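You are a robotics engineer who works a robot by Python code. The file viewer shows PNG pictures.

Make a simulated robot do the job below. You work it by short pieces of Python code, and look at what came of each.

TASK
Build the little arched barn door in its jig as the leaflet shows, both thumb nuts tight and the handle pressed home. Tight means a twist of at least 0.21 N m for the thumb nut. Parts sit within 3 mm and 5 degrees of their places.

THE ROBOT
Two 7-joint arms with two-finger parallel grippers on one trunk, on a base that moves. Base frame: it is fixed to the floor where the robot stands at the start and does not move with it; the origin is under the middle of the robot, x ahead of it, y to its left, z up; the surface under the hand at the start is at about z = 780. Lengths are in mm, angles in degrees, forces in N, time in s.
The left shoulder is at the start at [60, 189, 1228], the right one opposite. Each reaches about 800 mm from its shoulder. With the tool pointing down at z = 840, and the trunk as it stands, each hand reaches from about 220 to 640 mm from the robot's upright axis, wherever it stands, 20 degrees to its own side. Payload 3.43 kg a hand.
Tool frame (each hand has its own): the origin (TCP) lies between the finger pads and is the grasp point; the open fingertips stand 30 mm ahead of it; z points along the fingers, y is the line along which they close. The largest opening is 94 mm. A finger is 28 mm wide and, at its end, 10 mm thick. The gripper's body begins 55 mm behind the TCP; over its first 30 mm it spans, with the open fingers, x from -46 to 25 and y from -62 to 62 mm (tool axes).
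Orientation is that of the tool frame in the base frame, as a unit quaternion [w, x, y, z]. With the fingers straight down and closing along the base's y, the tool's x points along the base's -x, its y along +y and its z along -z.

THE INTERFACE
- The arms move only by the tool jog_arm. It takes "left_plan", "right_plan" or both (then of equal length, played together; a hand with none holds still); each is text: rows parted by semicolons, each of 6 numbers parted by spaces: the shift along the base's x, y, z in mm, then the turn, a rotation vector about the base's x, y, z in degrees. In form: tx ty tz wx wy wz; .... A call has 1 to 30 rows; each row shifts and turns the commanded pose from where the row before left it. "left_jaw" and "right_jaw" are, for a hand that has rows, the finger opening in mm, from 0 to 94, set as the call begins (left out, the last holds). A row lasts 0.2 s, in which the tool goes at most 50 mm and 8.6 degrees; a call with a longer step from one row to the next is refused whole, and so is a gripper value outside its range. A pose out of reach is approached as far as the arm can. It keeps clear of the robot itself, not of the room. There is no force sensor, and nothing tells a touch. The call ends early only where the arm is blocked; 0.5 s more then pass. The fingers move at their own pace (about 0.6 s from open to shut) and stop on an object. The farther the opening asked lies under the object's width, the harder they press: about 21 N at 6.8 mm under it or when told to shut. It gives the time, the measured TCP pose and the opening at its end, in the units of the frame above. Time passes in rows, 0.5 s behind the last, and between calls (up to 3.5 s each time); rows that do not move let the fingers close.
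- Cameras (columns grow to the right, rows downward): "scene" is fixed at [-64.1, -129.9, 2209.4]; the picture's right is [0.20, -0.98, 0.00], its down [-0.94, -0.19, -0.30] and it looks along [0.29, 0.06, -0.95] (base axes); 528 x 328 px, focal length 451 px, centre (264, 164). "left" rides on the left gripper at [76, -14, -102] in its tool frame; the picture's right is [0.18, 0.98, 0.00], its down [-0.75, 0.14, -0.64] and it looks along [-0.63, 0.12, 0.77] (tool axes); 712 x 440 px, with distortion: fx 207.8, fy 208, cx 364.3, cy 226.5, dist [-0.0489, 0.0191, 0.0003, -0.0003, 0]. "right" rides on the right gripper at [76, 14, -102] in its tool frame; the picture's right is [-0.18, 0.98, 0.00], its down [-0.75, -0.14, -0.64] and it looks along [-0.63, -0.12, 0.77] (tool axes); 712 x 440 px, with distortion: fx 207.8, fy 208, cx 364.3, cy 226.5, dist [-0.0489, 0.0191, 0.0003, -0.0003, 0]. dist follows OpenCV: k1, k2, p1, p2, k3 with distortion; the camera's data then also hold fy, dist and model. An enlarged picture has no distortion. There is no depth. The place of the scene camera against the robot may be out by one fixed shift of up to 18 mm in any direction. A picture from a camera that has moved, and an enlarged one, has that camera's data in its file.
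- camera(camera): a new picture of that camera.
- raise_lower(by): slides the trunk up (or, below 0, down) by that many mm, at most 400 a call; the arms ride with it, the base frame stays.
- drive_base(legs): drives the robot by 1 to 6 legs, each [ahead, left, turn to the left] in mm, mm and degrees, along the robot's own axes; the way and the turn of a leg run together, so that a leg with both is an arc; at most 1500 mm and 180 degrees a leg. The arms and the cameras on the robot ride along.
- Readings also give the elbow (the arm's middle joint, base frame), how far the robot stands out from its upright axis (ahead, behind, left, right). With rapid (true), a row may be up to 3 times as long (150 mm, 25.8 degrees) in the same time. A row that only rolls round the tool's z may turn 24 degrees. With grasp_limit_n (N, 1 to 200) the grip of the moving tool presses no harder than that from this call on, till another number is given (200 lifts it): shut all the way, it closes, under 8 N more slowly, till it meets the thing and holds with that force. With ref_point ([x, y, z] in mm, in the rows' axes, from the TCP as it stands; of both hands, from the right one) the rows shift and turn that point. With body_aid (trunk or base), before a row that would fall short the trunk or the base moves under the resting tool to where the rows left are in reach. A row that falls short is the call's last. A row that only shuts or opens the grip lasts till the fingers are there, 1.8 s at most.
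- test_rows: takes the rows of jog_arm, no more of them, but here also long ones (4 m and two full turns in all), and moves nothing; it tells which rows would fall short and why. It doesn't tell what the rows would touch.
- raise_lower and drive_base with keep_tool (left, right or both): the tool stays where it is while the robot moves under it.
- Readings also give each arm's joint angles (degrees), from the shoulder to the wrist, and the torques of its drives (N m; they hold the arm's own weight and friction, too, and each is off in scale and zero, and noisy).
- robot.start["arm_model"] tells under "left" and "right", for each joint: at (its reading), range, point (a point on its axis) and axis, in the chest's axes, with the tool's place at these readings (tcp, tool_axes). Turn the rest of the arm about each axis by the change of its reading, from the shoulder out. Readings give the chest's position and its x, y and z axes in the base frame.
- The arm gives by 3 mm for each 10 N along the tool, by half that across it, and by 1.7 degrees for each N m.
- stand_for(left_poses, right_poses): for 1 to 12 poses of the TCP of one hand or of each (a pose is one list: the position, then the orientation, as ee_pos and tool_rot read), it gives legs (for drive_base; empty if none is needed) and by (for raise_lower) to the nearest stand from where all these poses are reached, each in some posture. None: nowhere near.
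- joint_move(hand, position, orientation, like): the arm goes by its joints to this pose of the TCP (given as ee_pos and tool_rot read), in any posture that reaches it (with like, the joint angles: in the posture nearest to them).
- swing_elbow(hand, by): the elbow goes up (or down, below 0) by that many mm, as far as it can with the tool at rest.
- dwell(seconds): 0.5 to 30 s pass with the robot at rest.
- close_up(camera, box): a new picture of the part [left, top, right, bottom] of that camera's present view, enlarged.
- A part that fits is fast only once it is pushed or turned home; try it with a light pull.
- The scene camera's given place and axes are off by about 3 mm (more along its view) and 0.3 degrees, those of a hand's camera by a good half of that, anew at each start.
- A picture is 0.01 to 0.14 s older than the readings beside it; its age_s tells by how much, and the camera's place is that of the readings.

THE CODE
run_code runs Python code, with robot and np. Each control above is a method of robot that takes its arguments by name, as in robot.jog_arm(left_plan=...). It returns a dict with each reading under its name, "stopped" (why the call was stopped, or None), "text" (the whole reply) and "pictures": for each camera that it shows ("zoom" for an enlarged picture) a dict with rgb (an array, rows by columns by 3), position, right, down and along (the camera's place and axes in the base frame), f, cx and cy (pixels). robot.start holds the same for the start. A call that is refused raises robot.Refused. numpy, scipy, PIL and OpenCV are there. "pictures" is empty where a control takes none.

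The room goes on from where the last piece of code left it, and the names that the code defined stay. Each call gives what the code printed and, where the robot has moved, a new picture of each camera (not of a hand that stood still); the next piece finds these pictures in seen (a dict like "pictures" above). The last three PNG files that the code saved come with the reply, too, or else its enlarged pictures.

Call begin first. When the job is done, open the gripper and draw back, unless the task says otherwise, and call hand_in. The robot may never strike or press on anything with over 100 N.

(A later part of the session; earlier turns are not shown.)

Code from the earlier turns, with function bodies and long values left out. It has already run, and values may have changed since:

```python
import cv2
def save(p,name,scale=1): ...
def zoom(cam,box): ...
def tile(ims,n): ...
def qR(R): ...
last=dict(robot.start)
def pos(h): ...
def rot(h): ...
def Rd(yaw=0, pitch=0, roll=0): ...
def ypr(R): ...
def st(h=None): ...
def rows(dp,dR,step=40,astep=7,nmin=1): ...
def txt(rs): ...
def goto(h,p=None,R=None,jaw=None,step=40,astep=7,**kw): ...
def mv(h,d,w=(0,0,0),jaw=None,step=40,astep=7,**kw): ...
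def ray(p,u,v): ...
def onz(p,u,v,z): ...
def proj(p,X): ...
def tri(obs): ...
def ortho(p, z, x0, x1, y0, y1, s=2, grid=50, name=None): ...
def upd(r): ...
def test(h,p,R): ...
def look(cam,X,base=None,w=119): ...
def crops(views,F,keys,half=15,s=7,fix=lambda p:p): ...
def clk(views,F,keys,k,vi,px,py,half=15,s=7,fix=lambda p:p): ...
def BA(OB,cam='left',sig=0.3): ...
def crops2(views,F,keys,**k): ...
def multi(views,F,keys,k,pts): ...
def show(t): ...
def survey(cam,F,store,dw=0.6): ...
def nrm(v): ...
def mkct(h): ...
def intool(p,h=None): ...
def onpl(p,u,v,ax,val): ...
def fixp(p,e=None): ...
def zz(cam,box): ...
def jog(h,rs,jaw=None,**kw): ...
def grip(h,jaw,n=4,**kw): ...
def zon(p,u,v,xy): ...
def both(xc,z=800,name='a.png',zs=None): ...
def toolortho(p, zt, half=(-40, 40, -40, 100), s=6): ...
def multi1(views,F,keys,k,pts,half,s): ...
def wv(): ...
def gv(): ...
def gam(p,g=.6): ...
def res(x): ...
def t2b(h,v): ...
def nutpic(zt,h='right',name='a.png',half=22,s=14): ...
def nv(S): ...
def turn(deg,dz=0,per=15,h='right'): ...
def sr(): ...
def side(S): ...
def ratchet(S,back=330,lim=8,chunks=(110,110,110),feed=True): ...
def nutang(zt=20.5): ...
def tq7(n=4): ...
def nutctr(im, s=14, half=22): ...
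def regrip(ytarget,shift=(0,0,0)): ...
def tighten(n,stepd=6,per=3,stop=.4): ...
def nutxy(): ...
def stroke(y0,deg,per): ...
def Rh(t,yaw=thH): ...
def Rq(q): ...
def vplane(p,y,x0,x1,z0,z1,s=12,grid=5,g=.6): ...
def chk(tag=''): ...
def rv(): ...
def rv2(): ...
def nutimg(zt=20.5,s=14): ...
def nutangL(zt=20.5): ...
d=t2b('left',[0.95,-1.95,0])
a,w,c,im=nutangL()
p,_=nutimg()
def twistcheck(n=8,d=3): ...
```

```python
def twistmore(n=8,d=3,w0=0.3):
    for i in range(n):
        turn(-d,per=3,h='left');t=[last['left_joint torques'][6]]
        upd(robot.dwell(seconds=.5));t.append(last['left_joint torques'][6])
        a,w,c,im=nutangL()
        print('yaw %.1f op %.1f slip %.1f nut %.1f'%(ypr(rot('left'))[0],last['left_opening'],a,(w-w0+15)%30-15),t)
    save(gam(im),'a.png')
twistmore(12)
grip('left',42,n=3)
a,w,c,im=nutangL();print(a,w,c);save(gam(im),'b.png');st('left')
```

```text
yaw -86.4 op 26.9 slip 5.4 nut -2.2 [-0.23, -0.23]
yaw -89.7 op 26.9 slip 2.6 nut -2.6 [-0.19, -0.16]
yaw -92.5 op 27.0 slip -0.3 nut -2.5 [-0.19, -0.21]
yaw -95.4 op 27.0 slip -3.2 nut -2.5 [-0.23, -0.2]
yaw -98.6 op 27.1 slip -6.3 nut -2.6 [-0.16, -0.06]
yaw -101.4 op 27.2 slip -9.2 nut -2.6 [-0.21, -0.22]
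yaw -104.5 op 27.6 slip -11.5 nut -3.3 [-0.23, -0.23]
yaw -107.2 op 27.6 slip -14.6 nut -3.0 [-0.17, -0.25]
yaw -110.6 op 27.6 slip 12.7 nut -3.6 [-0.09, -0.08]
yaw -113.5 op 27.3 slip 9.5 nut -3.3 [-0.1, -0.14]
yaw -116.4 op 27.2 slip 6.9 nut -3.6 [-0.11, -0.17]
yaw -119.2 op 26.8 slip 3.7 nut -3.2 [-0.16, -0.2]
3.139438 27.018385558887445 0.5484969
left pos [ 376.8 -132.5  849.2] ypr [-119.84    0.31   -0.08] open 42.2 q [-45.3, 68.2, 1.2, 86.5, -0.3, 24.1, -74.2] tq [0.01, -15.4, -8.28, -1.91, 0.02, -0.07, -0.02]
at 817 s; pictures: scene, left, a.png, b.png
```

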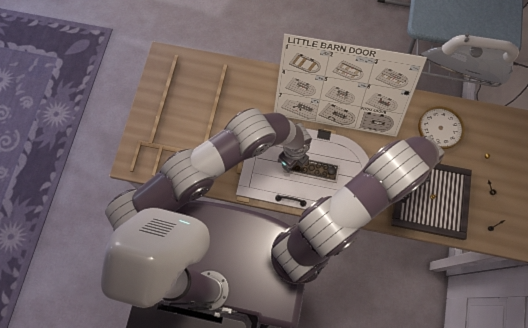

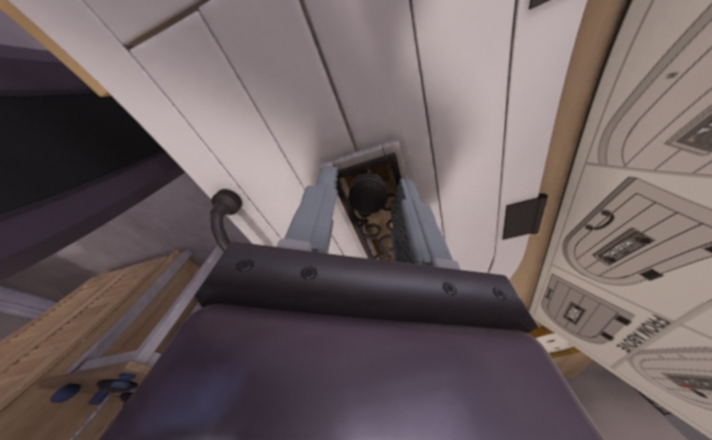

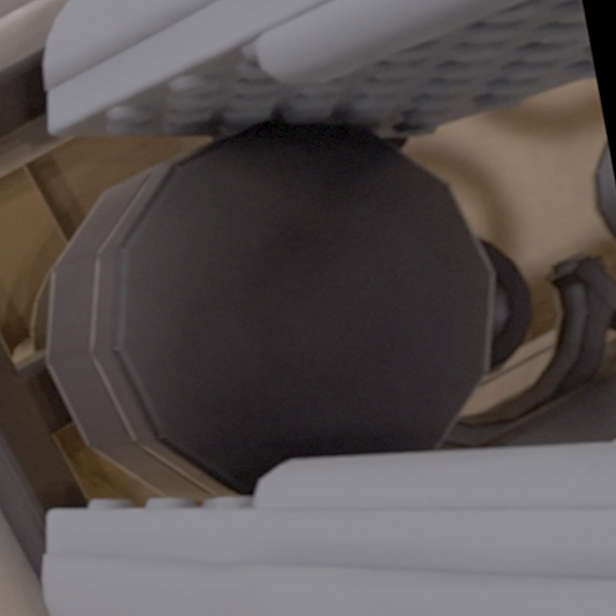

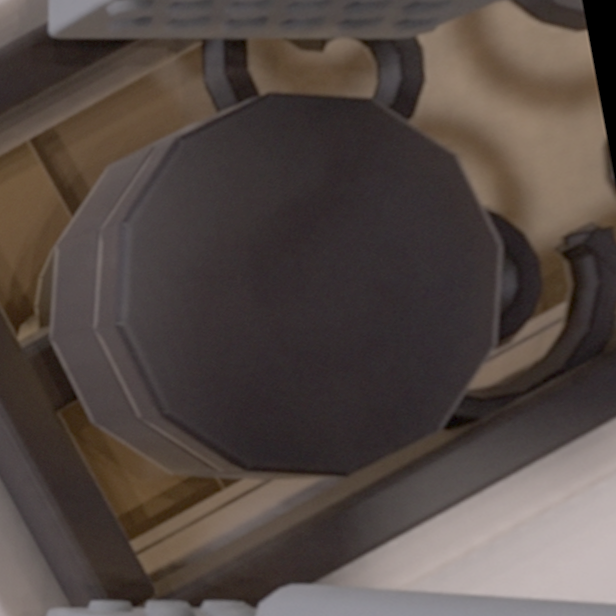

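```python
def nutxyL():
    s=14;p,im=nutimg();g=cv2.GaussianBlur(np.sqrt(im.astype(np.float32).mean(2)),(0,0),1.5)
    col=g[:,int(20.5*s):int(24.5*s)].mean(1);d=np.abs(np.gradient(col));Y=22-np.arange(len(col))/s
    y1=Y[np.argmax(d*((Y>10.5)&(Y<16.8)))];y0=Y[np.argmax(d*((Y<-10.5)&(Y>-16.8)))]
    row=g[int(20*s):int(24*s)].mean(0);d=np.abs(np.gradient(row));X=22-np.arange(len(row))/s
    x0=X[np.argmax(d*((X<-10)&(X>-17)))]
    W=y1-y0
    return np.array([x0+W/2,(y0+y1)/2,W]),im
def regripL(yt0):
    grip('left',42,n=2);a,w,_,im=nutangL();y0=ypr(rot('left'))[0]
    yt=yt0+((w-yt0+15)%30-15)
    turn(yt-y0,per=20,h='left')
    c,im=nutxyL();w=nutangL()[1]
    if 25.5<c[2]<28.5 and np.abs(c[:2]).max()<3.2: mv('left',t2b('left',[c[0]*.8,(c[1]-.2)*.8,0]))
    return w,c,im
def strokeL(deg,per,n):
    w,c,im=regripL(-58);w00=w
    grip('left',0,n=3);out=[]
    for i in range(n):
        turn(-deg,per=per,h='left');t=last['left_joint torques'][6];w2=nutangL()[1];out.append((round(float((w2-w+25)%30-25),1),t));w=w2
    print('per',per,'w0 %.1f'%w00,'ctr',np.round(c,1),out,'w %.1f'%w,pos('left'))
    return im
ims=[strokeL(20,10,3),strokeL(30,23,2),strokeL(12,2,5)]
w,c,im=regripL(-88);print(w,c);ims.append(im)
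save(np.hstack([cv2.resize(gam(i),(360,360)) for i in ims]),'a.png')
```

```text
per 10 w0 26.7 ctr [-0.8  0.4 26.9] [(-0.5, -0.23), (-0.4, -0.29), (-0.2, -0.26)] w 25.7 [ 379.  -133.9  850.7]
per 23 w0 25.3 ctr [ 0.8  0.4 26.7] [(0.3, -0.21), (-0.4, -0.17)] w 25.3 [ 378.8 -134.6  849.5]
per 2 w0 25.1 ctr [-1.   0.7 26.9] [(-0.3, -0.12), (-0.9, -0.31), (-0.5, -0.2), (-0.8, -0.08), (0.4, -0.27)] w 23.0 [ 378.4 -133.8  850.2]
22.625834749794052 [ 2.46 -1.04 29.21]
at 840 s; pictures: scene, left, a.png
```

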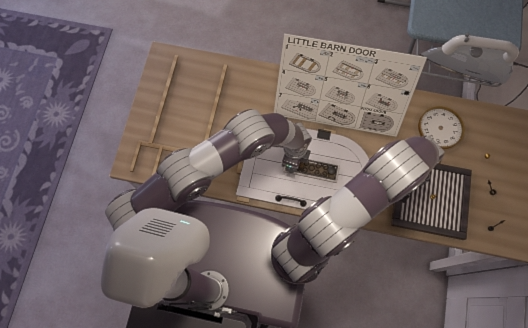

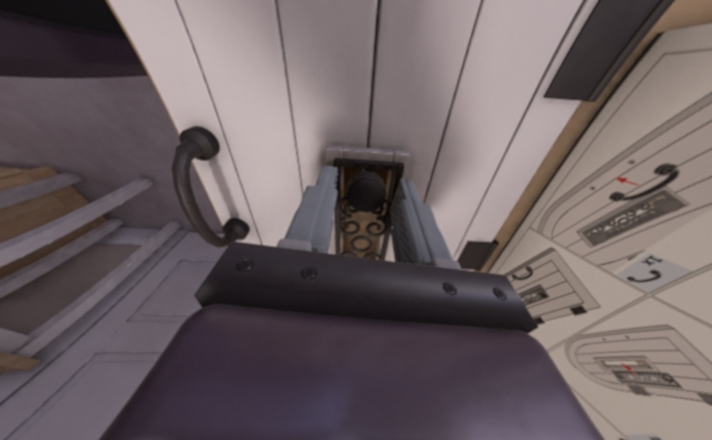

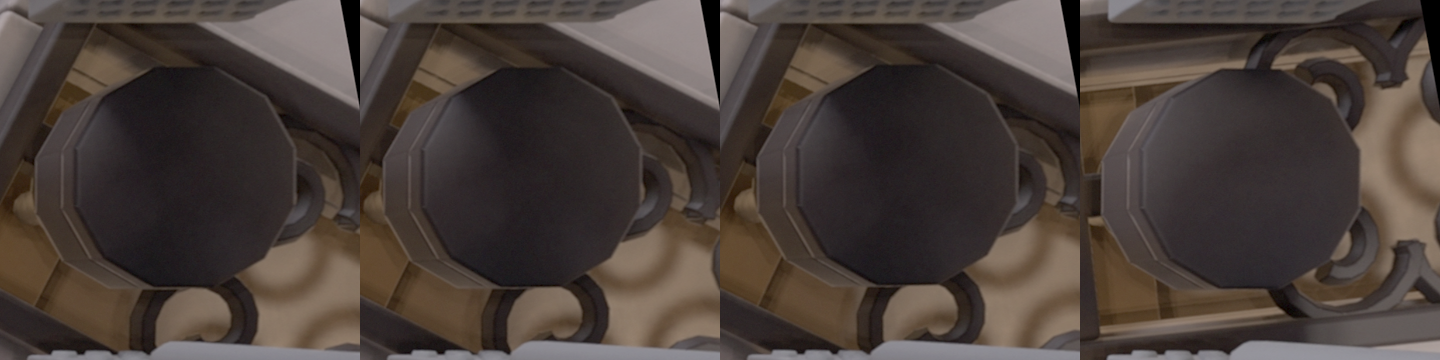

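```python
z=[]
for i in range(6):
    turn(-3,per=3,h='left');z.append(last['left_joint torques'][6])
print('free turning',z,np.mean(z))
ims=[strokeL(12,2,5),strokeL(12,2,5),strokeL(12,3,5),strokeL(12,1.5,5)]
w,c,im=regripL(-88);print(w,c);ims.append(im)
save(np.hstack([cv2.resize(gam(i),(300,300)) for i in ims]),'a.png')
```

```text
free turning [-0.02, -0.04, 0.01, -0.09, 0.0, -0.01] -0.024999999999999998
per 2 w0 22.6 ctr [-0.1  0.2 26.6] [(-0.4, -0.06), (-0.8, -0.36), (-0.5, -0.2), (-0.7, -0.02), (-0.6, -0.17)] w 19.7 [ 378.1 -134.   850.6]
per 2 w0 20.4 ctr [ 0.9  0.  26.6] [(-0.4, -0.11), (-0.9, -0.37), (-0.9, -0.22), (-0.8, -0.16), (0.2, -0.15)] w 17.7 [ 379.3 -133.7  851.3]
per 3 w0 17.9 ctr [ 0.9 -0.1 26.7] [(-0.5, -0.2), (-0.0, -0.37), (-0.8, -0.25), (-0.6, -0.18), (-0.1, -0.14)] w 15.9 [ 378.3 -134.5  850.4]
per 1.5 w0 16.0 ctr [-0.3 -0.6 26.7] [(-0.7, -0.3), (-0.5, -0.22), (-1.1, -0.23), (0.2, -0.22), (-1.3, -0.28)] w 12.6 [ 378.  -133.7  850.4]
12.708524267774777 [ 0.25  1.39 26.79]
at 888 s; pictures: scene, left, a.png
```

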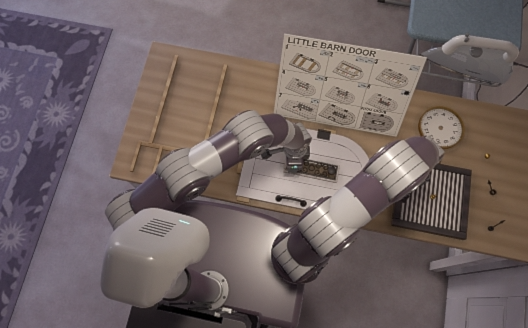

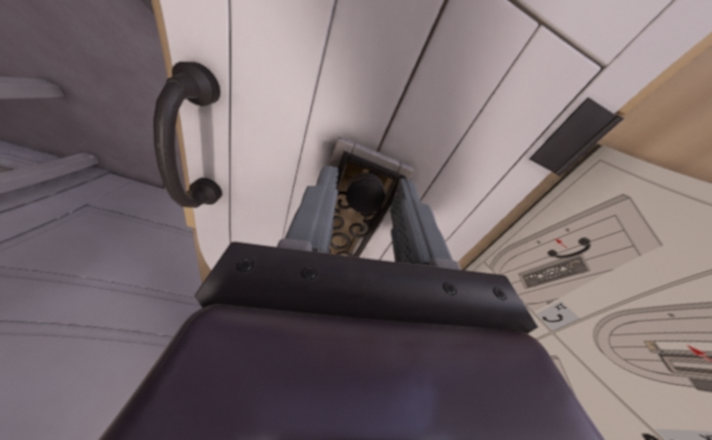

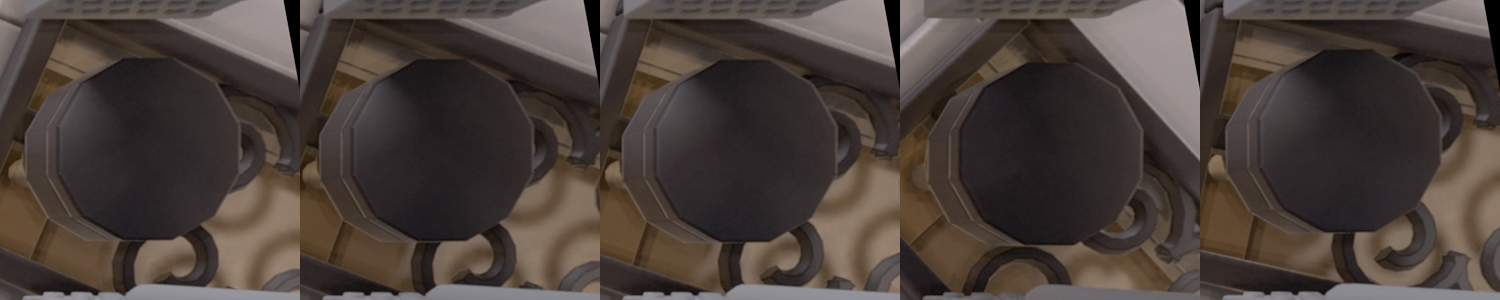

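```python
r=mv('right',[-20,-90,10],step=25);print(r['stopped'],'out of reach' in r['text'])
mv('left',[0,0,40],step=15)
print(test('left',[378.5,-263,875],Rd(-75)))
r=goto('left',[378.5,-263,890],Rd(-75),step=25);print(r['stopped'],'out of reach' in r['text'])
r=goto('left',[378.5,-263,874],Rd(-75),step=10)
upd(robot.dwell(seconds=.5));st()
p=look('left',[379,-263,828],w=119)
save(gam(toolortho(p,pos('left')[2]-829.5,(-24,24,-24,26),s=14)),'b.png')
```

```text
None False
every row is in reach
None False
left pos [ 379.4 -263.2  873.3] ypr [-75.14  -0.02   0.16] open 41.7 q [-54.7, 80.2, 1.0, 47.9, -0.1, 50.6, -20.2] tq [-0.23, -17.86, -9.72, -3.55, 0.04, -0.06, -0.05]
right pos [ 319.6 -519.9 1024.6] ypr [0.23 0.11 0.23] open 94.1 q [52.0, 26.6, 26.3, 87.5, 0.0, 39.7, -52.3] tq [-0.24, -14.62, -8.67, -4.1, 0.0, 0.01, -0.02]
at 893 s; pictures: scene, right, left, b.png
```

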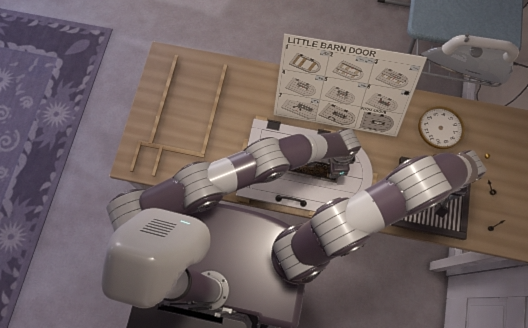

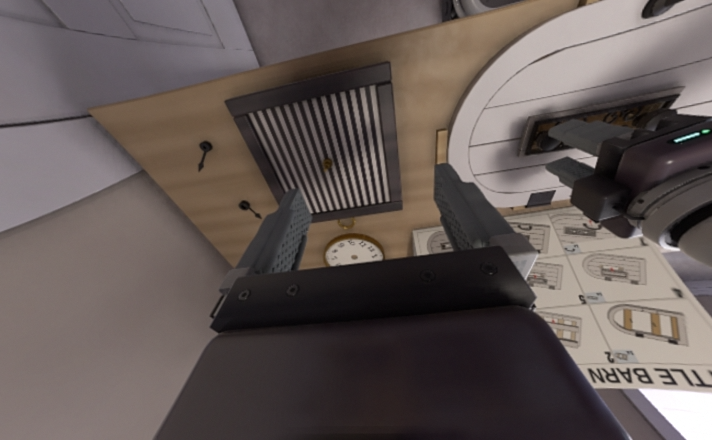

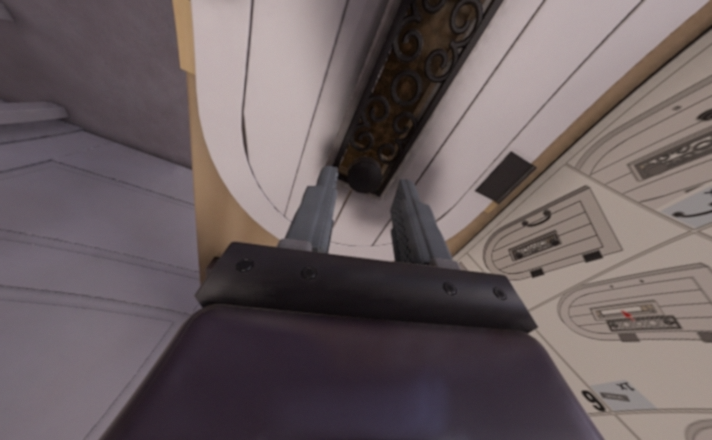

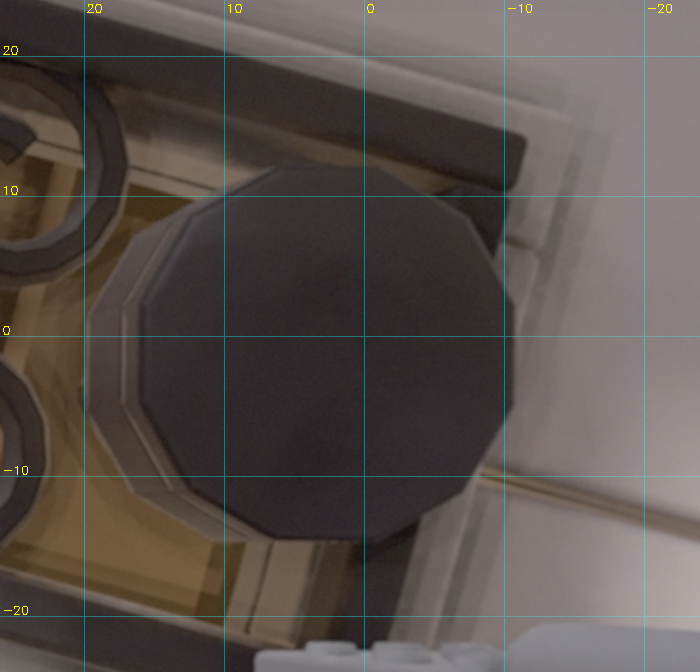

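```python
d=t2b('left',[2.4,-1.2,0]);d[2]=0
mv('left',d+np.array([0,0,-8]),step=10)
mv('left',[0,0,849.8-pos('left')[2]],step=6)
upd(robot.dwell(seconds=.5));st('left')
c,im=nutxyL();print(c)
z=[]
for i in range(5):
    turn(-2,per=3,h='left');z.append(last['left_joint torques'][6])
print('free turning',z,np.mean(z))
assert abs(c[0])<3 and abs(c[1])<3 and 25.5<c[2]<28.5
ims=[strokeL(12,2,5),strokeL(12,2,5)]
w,c,im=regripL(-88);print(w,c);ims.append(im)
save(np.hstack([cv2.resize(gam(i),(360,360)) for i in ims]),'a.png')
```

```text
left pos [ 379.2 -260.9  850.4] ypr [-75.14  -0.02   0.16] open 41.7 q [-54.7, 83.7, 1.1, 45.4, -0.1, 49.6, -20.1] tq [-0.08, -17.2, -9.69, -3.68, 0.06, -0.06, -0.03]
[ 0.5  -0.43 26.71]
free turning [-0.02, -0.02, -0.07, -0.07, -0.02] -0.04
per 2 w0 14.3 ctr [-0.2 -0.5 26.8] [(-0.4, -0.19), (-0.3, -0.11), (-0.4, -0.17), (-1.1, -0.27), (-0.4, -0.19)] w 11.7 [ 378.2 -262.3  850.7]
per 2 w0 10.8 ctr [ 1.3 -0.1 26.6] [(0.2, -0.29), (-0.5, -0.16), (-0.3, -0.3), (-1.1, -0.24), (-0.6, -0.21)] w 8.4 [ 377.9 -262.6  850.9]
8.500066865361617 [ 0.89  0.18 26.5 ]
at 922 s; pictures: scene, left, a.png
```

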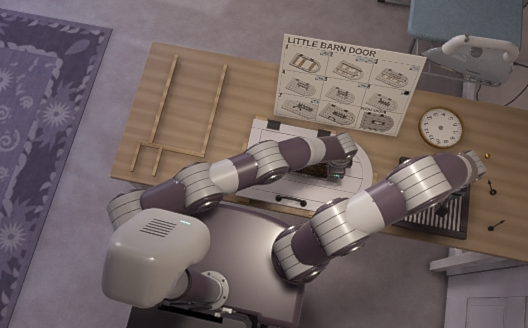

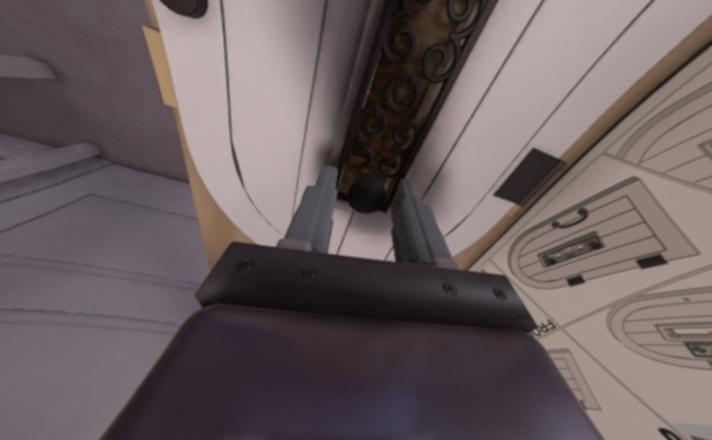

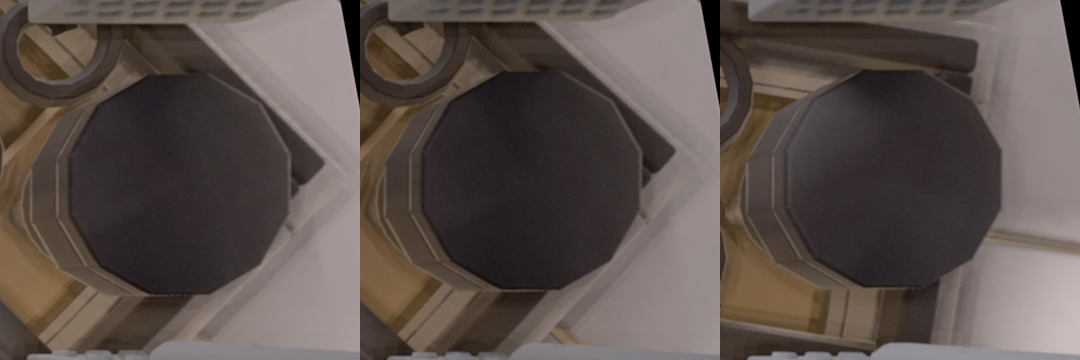

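```python
ims=[strokeL(12,2,5),strokeL(12,2,5),strokeL(12,1.5,5),strokeL(12,2,5)]
w,c,im=regripL(-88);print(w,c);ims.append(im)
save(np.hstack([cv2.resize(gam(i),(300,300)) for i in ims]),'a.png')
```

```text
per 2 w0 8.6 ctr [-0.1  0.3 26.6] [(-0.4, -0.21), (-1.0, -0.15), (-0.0, -0.25), (-1.3, -0.31), (-0.6, -0.18)] w 5.3 [ 379.3 -260.4  849.9]
per 2 w0 5.7 ctr [-1.1  0.5 26.8] [(-0.4, -0.23), (-0.9, -0.14), (-0.4, -0.25), (-1.1, -0.32), (-0.6, -0.14)] w 2.3 [ 379.  -262.4  849.7]
per 1.5 w0 2.6 ctr [ 0.1 -0.2 26.6] [(-0.6, -0.23), (-0.5, -0.15), (-0.3, -0.31), (-1.2, -0.28), (-0.3, -0.16)] w 29.7 [ 379.2 -260.7  850.9]
per 2 w0 0.1 ctr [ 2.8  1.3 30.6] [(0.0, -0.25), (-0.0, -0.11), (-0.3, -0.23), (-0.2, -0.32), (0.3, -0.19)] w 29.9 [ 378.1 -262.1  850. ]
0.02363578826390267 [ 1.75  0.96 28.79]
at 969 s; pictures: scene, left, a.png
```

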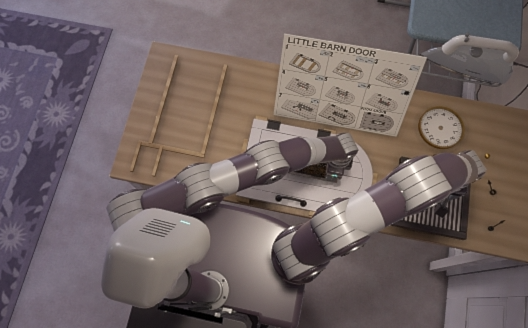

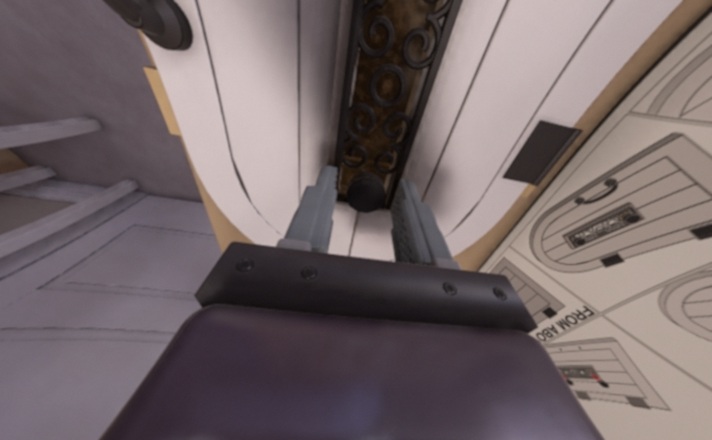

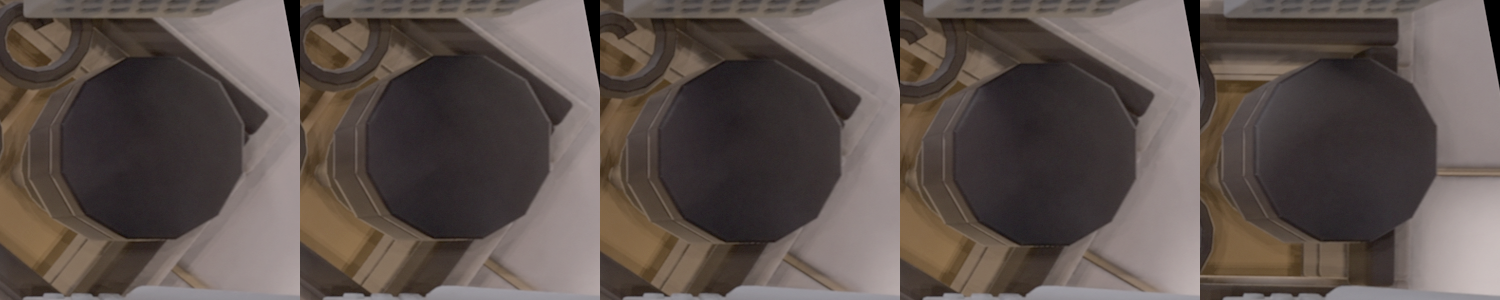

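```python
mv('left',[0,0,45],step=15)
r=goto('left',[350,-120,1010],Rd(-90),jaw=94,step=30);print(r['stopped'],'out of reach' in r['text'])
upd(robot.dwell(seconds=.5))
p=zz('left',[200,0,560,250])
im=ortho(fixp(p),800,215,545,-460,20,s=2,grid=0)
save(im,'a.png')
r=goto('left',[330,200,1010],Rd(0),step=30);print(r['stopped'],'out of reach' in r['text'])
r=goto('right',[200,-520,1030],Rd(0),step=30) if 'every row' in test('right',[200,-520,1030],Rd(0)) else r
st()
q=zoom('scene',[215,90,395,215]);save(q['rgb'],'b.png')
print(robot.start['pictures'].keys())
s0=robot.start['pictures']['scene']['rgb'];s1=robot.camera(camera='scene')['pictures']['scene']['rgb']
save(cv2.resize(np.vstack([s0,s1]),None,fx=2,fy=2,interpolation=cv2.INTER_CUBIC),'c.png')
```

```text
None False
None False
left pos [ 330.8  198.3 1008.7] ypr [-0.34  0.11  0.11] open 93.9 q [2.2, 12.1, 26.2, 125.0, -0.1, 16.7, -2.3] tq [0.01, -7.9, -6.19, -1.29, 0.0, -0.08, -0.08]
right pos [ 199.2 -516.4 1031. ] ypr [-0.34  0.11  0.11] open 94.1 q [67.1, 14.5, 31.2, 101.1, -0.1, 33.1, -66.7] tq [-0.62, -11.49, -8.19, -4.1, -0.07, 0.08, 0.01]
dict_keys(['scene', 'right', 'left'])
at 977 s; pictures: scene, right, left, a.png, b.png, c.png
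```

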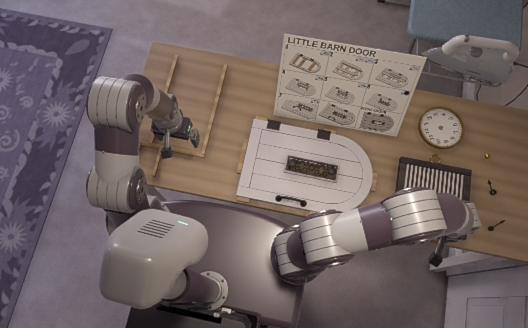

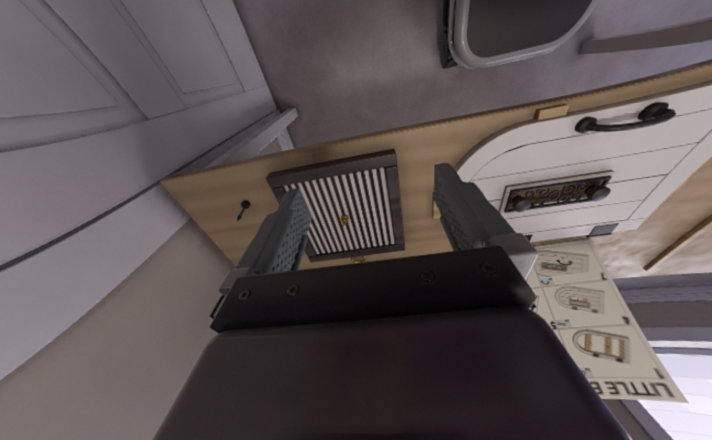

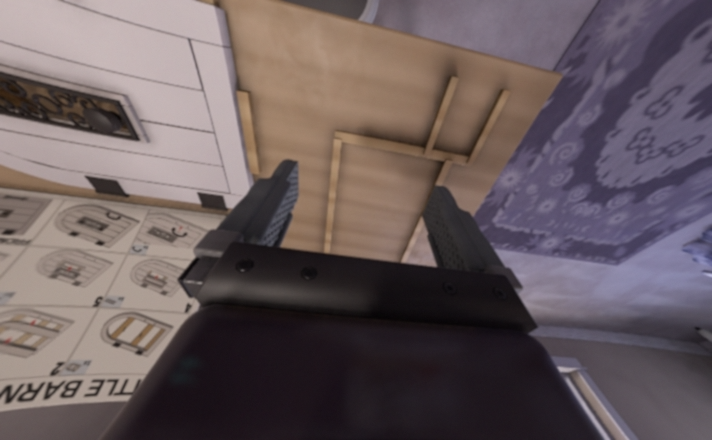

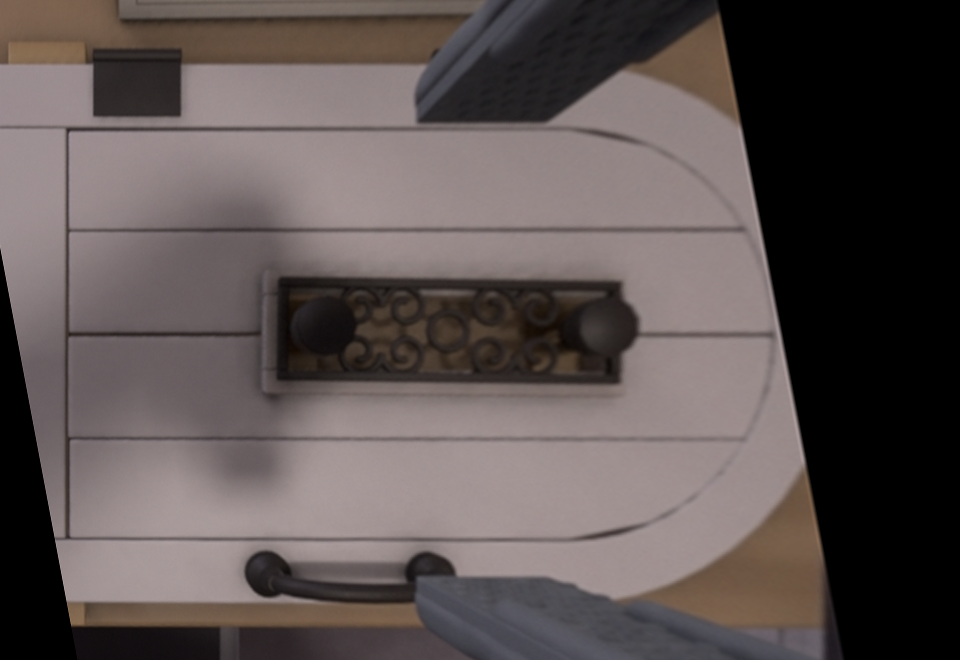

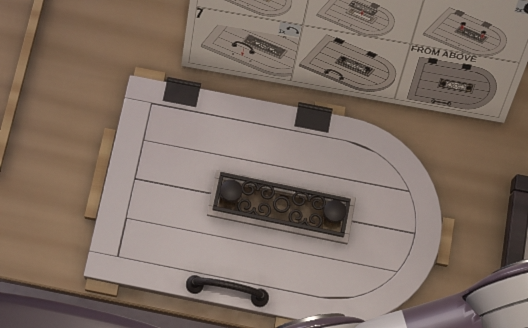

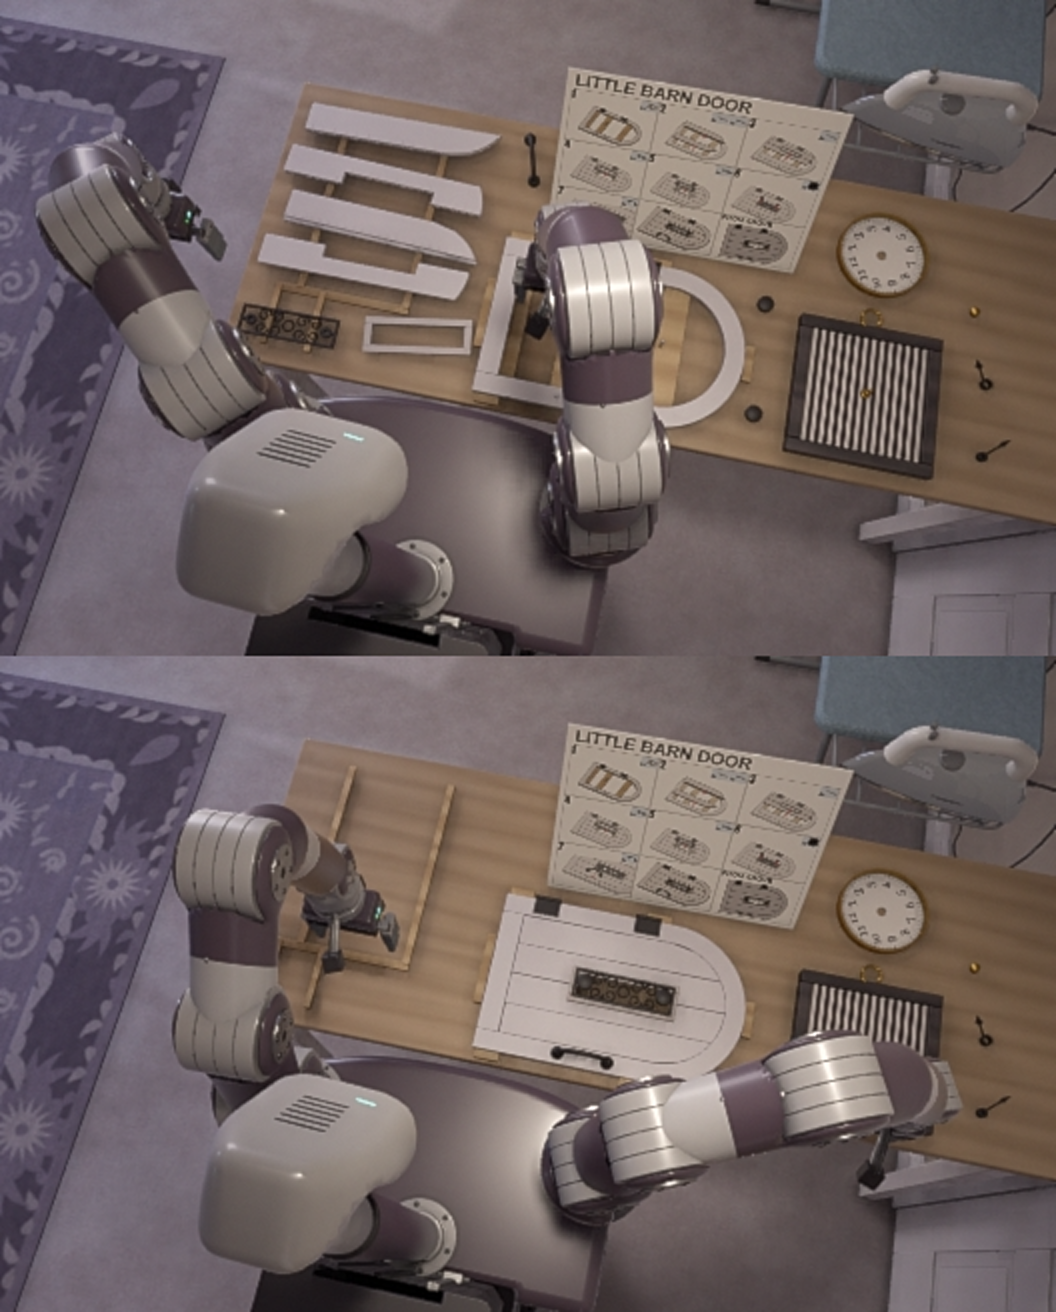

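Request:
hand_in()

```text
Handed in.
```

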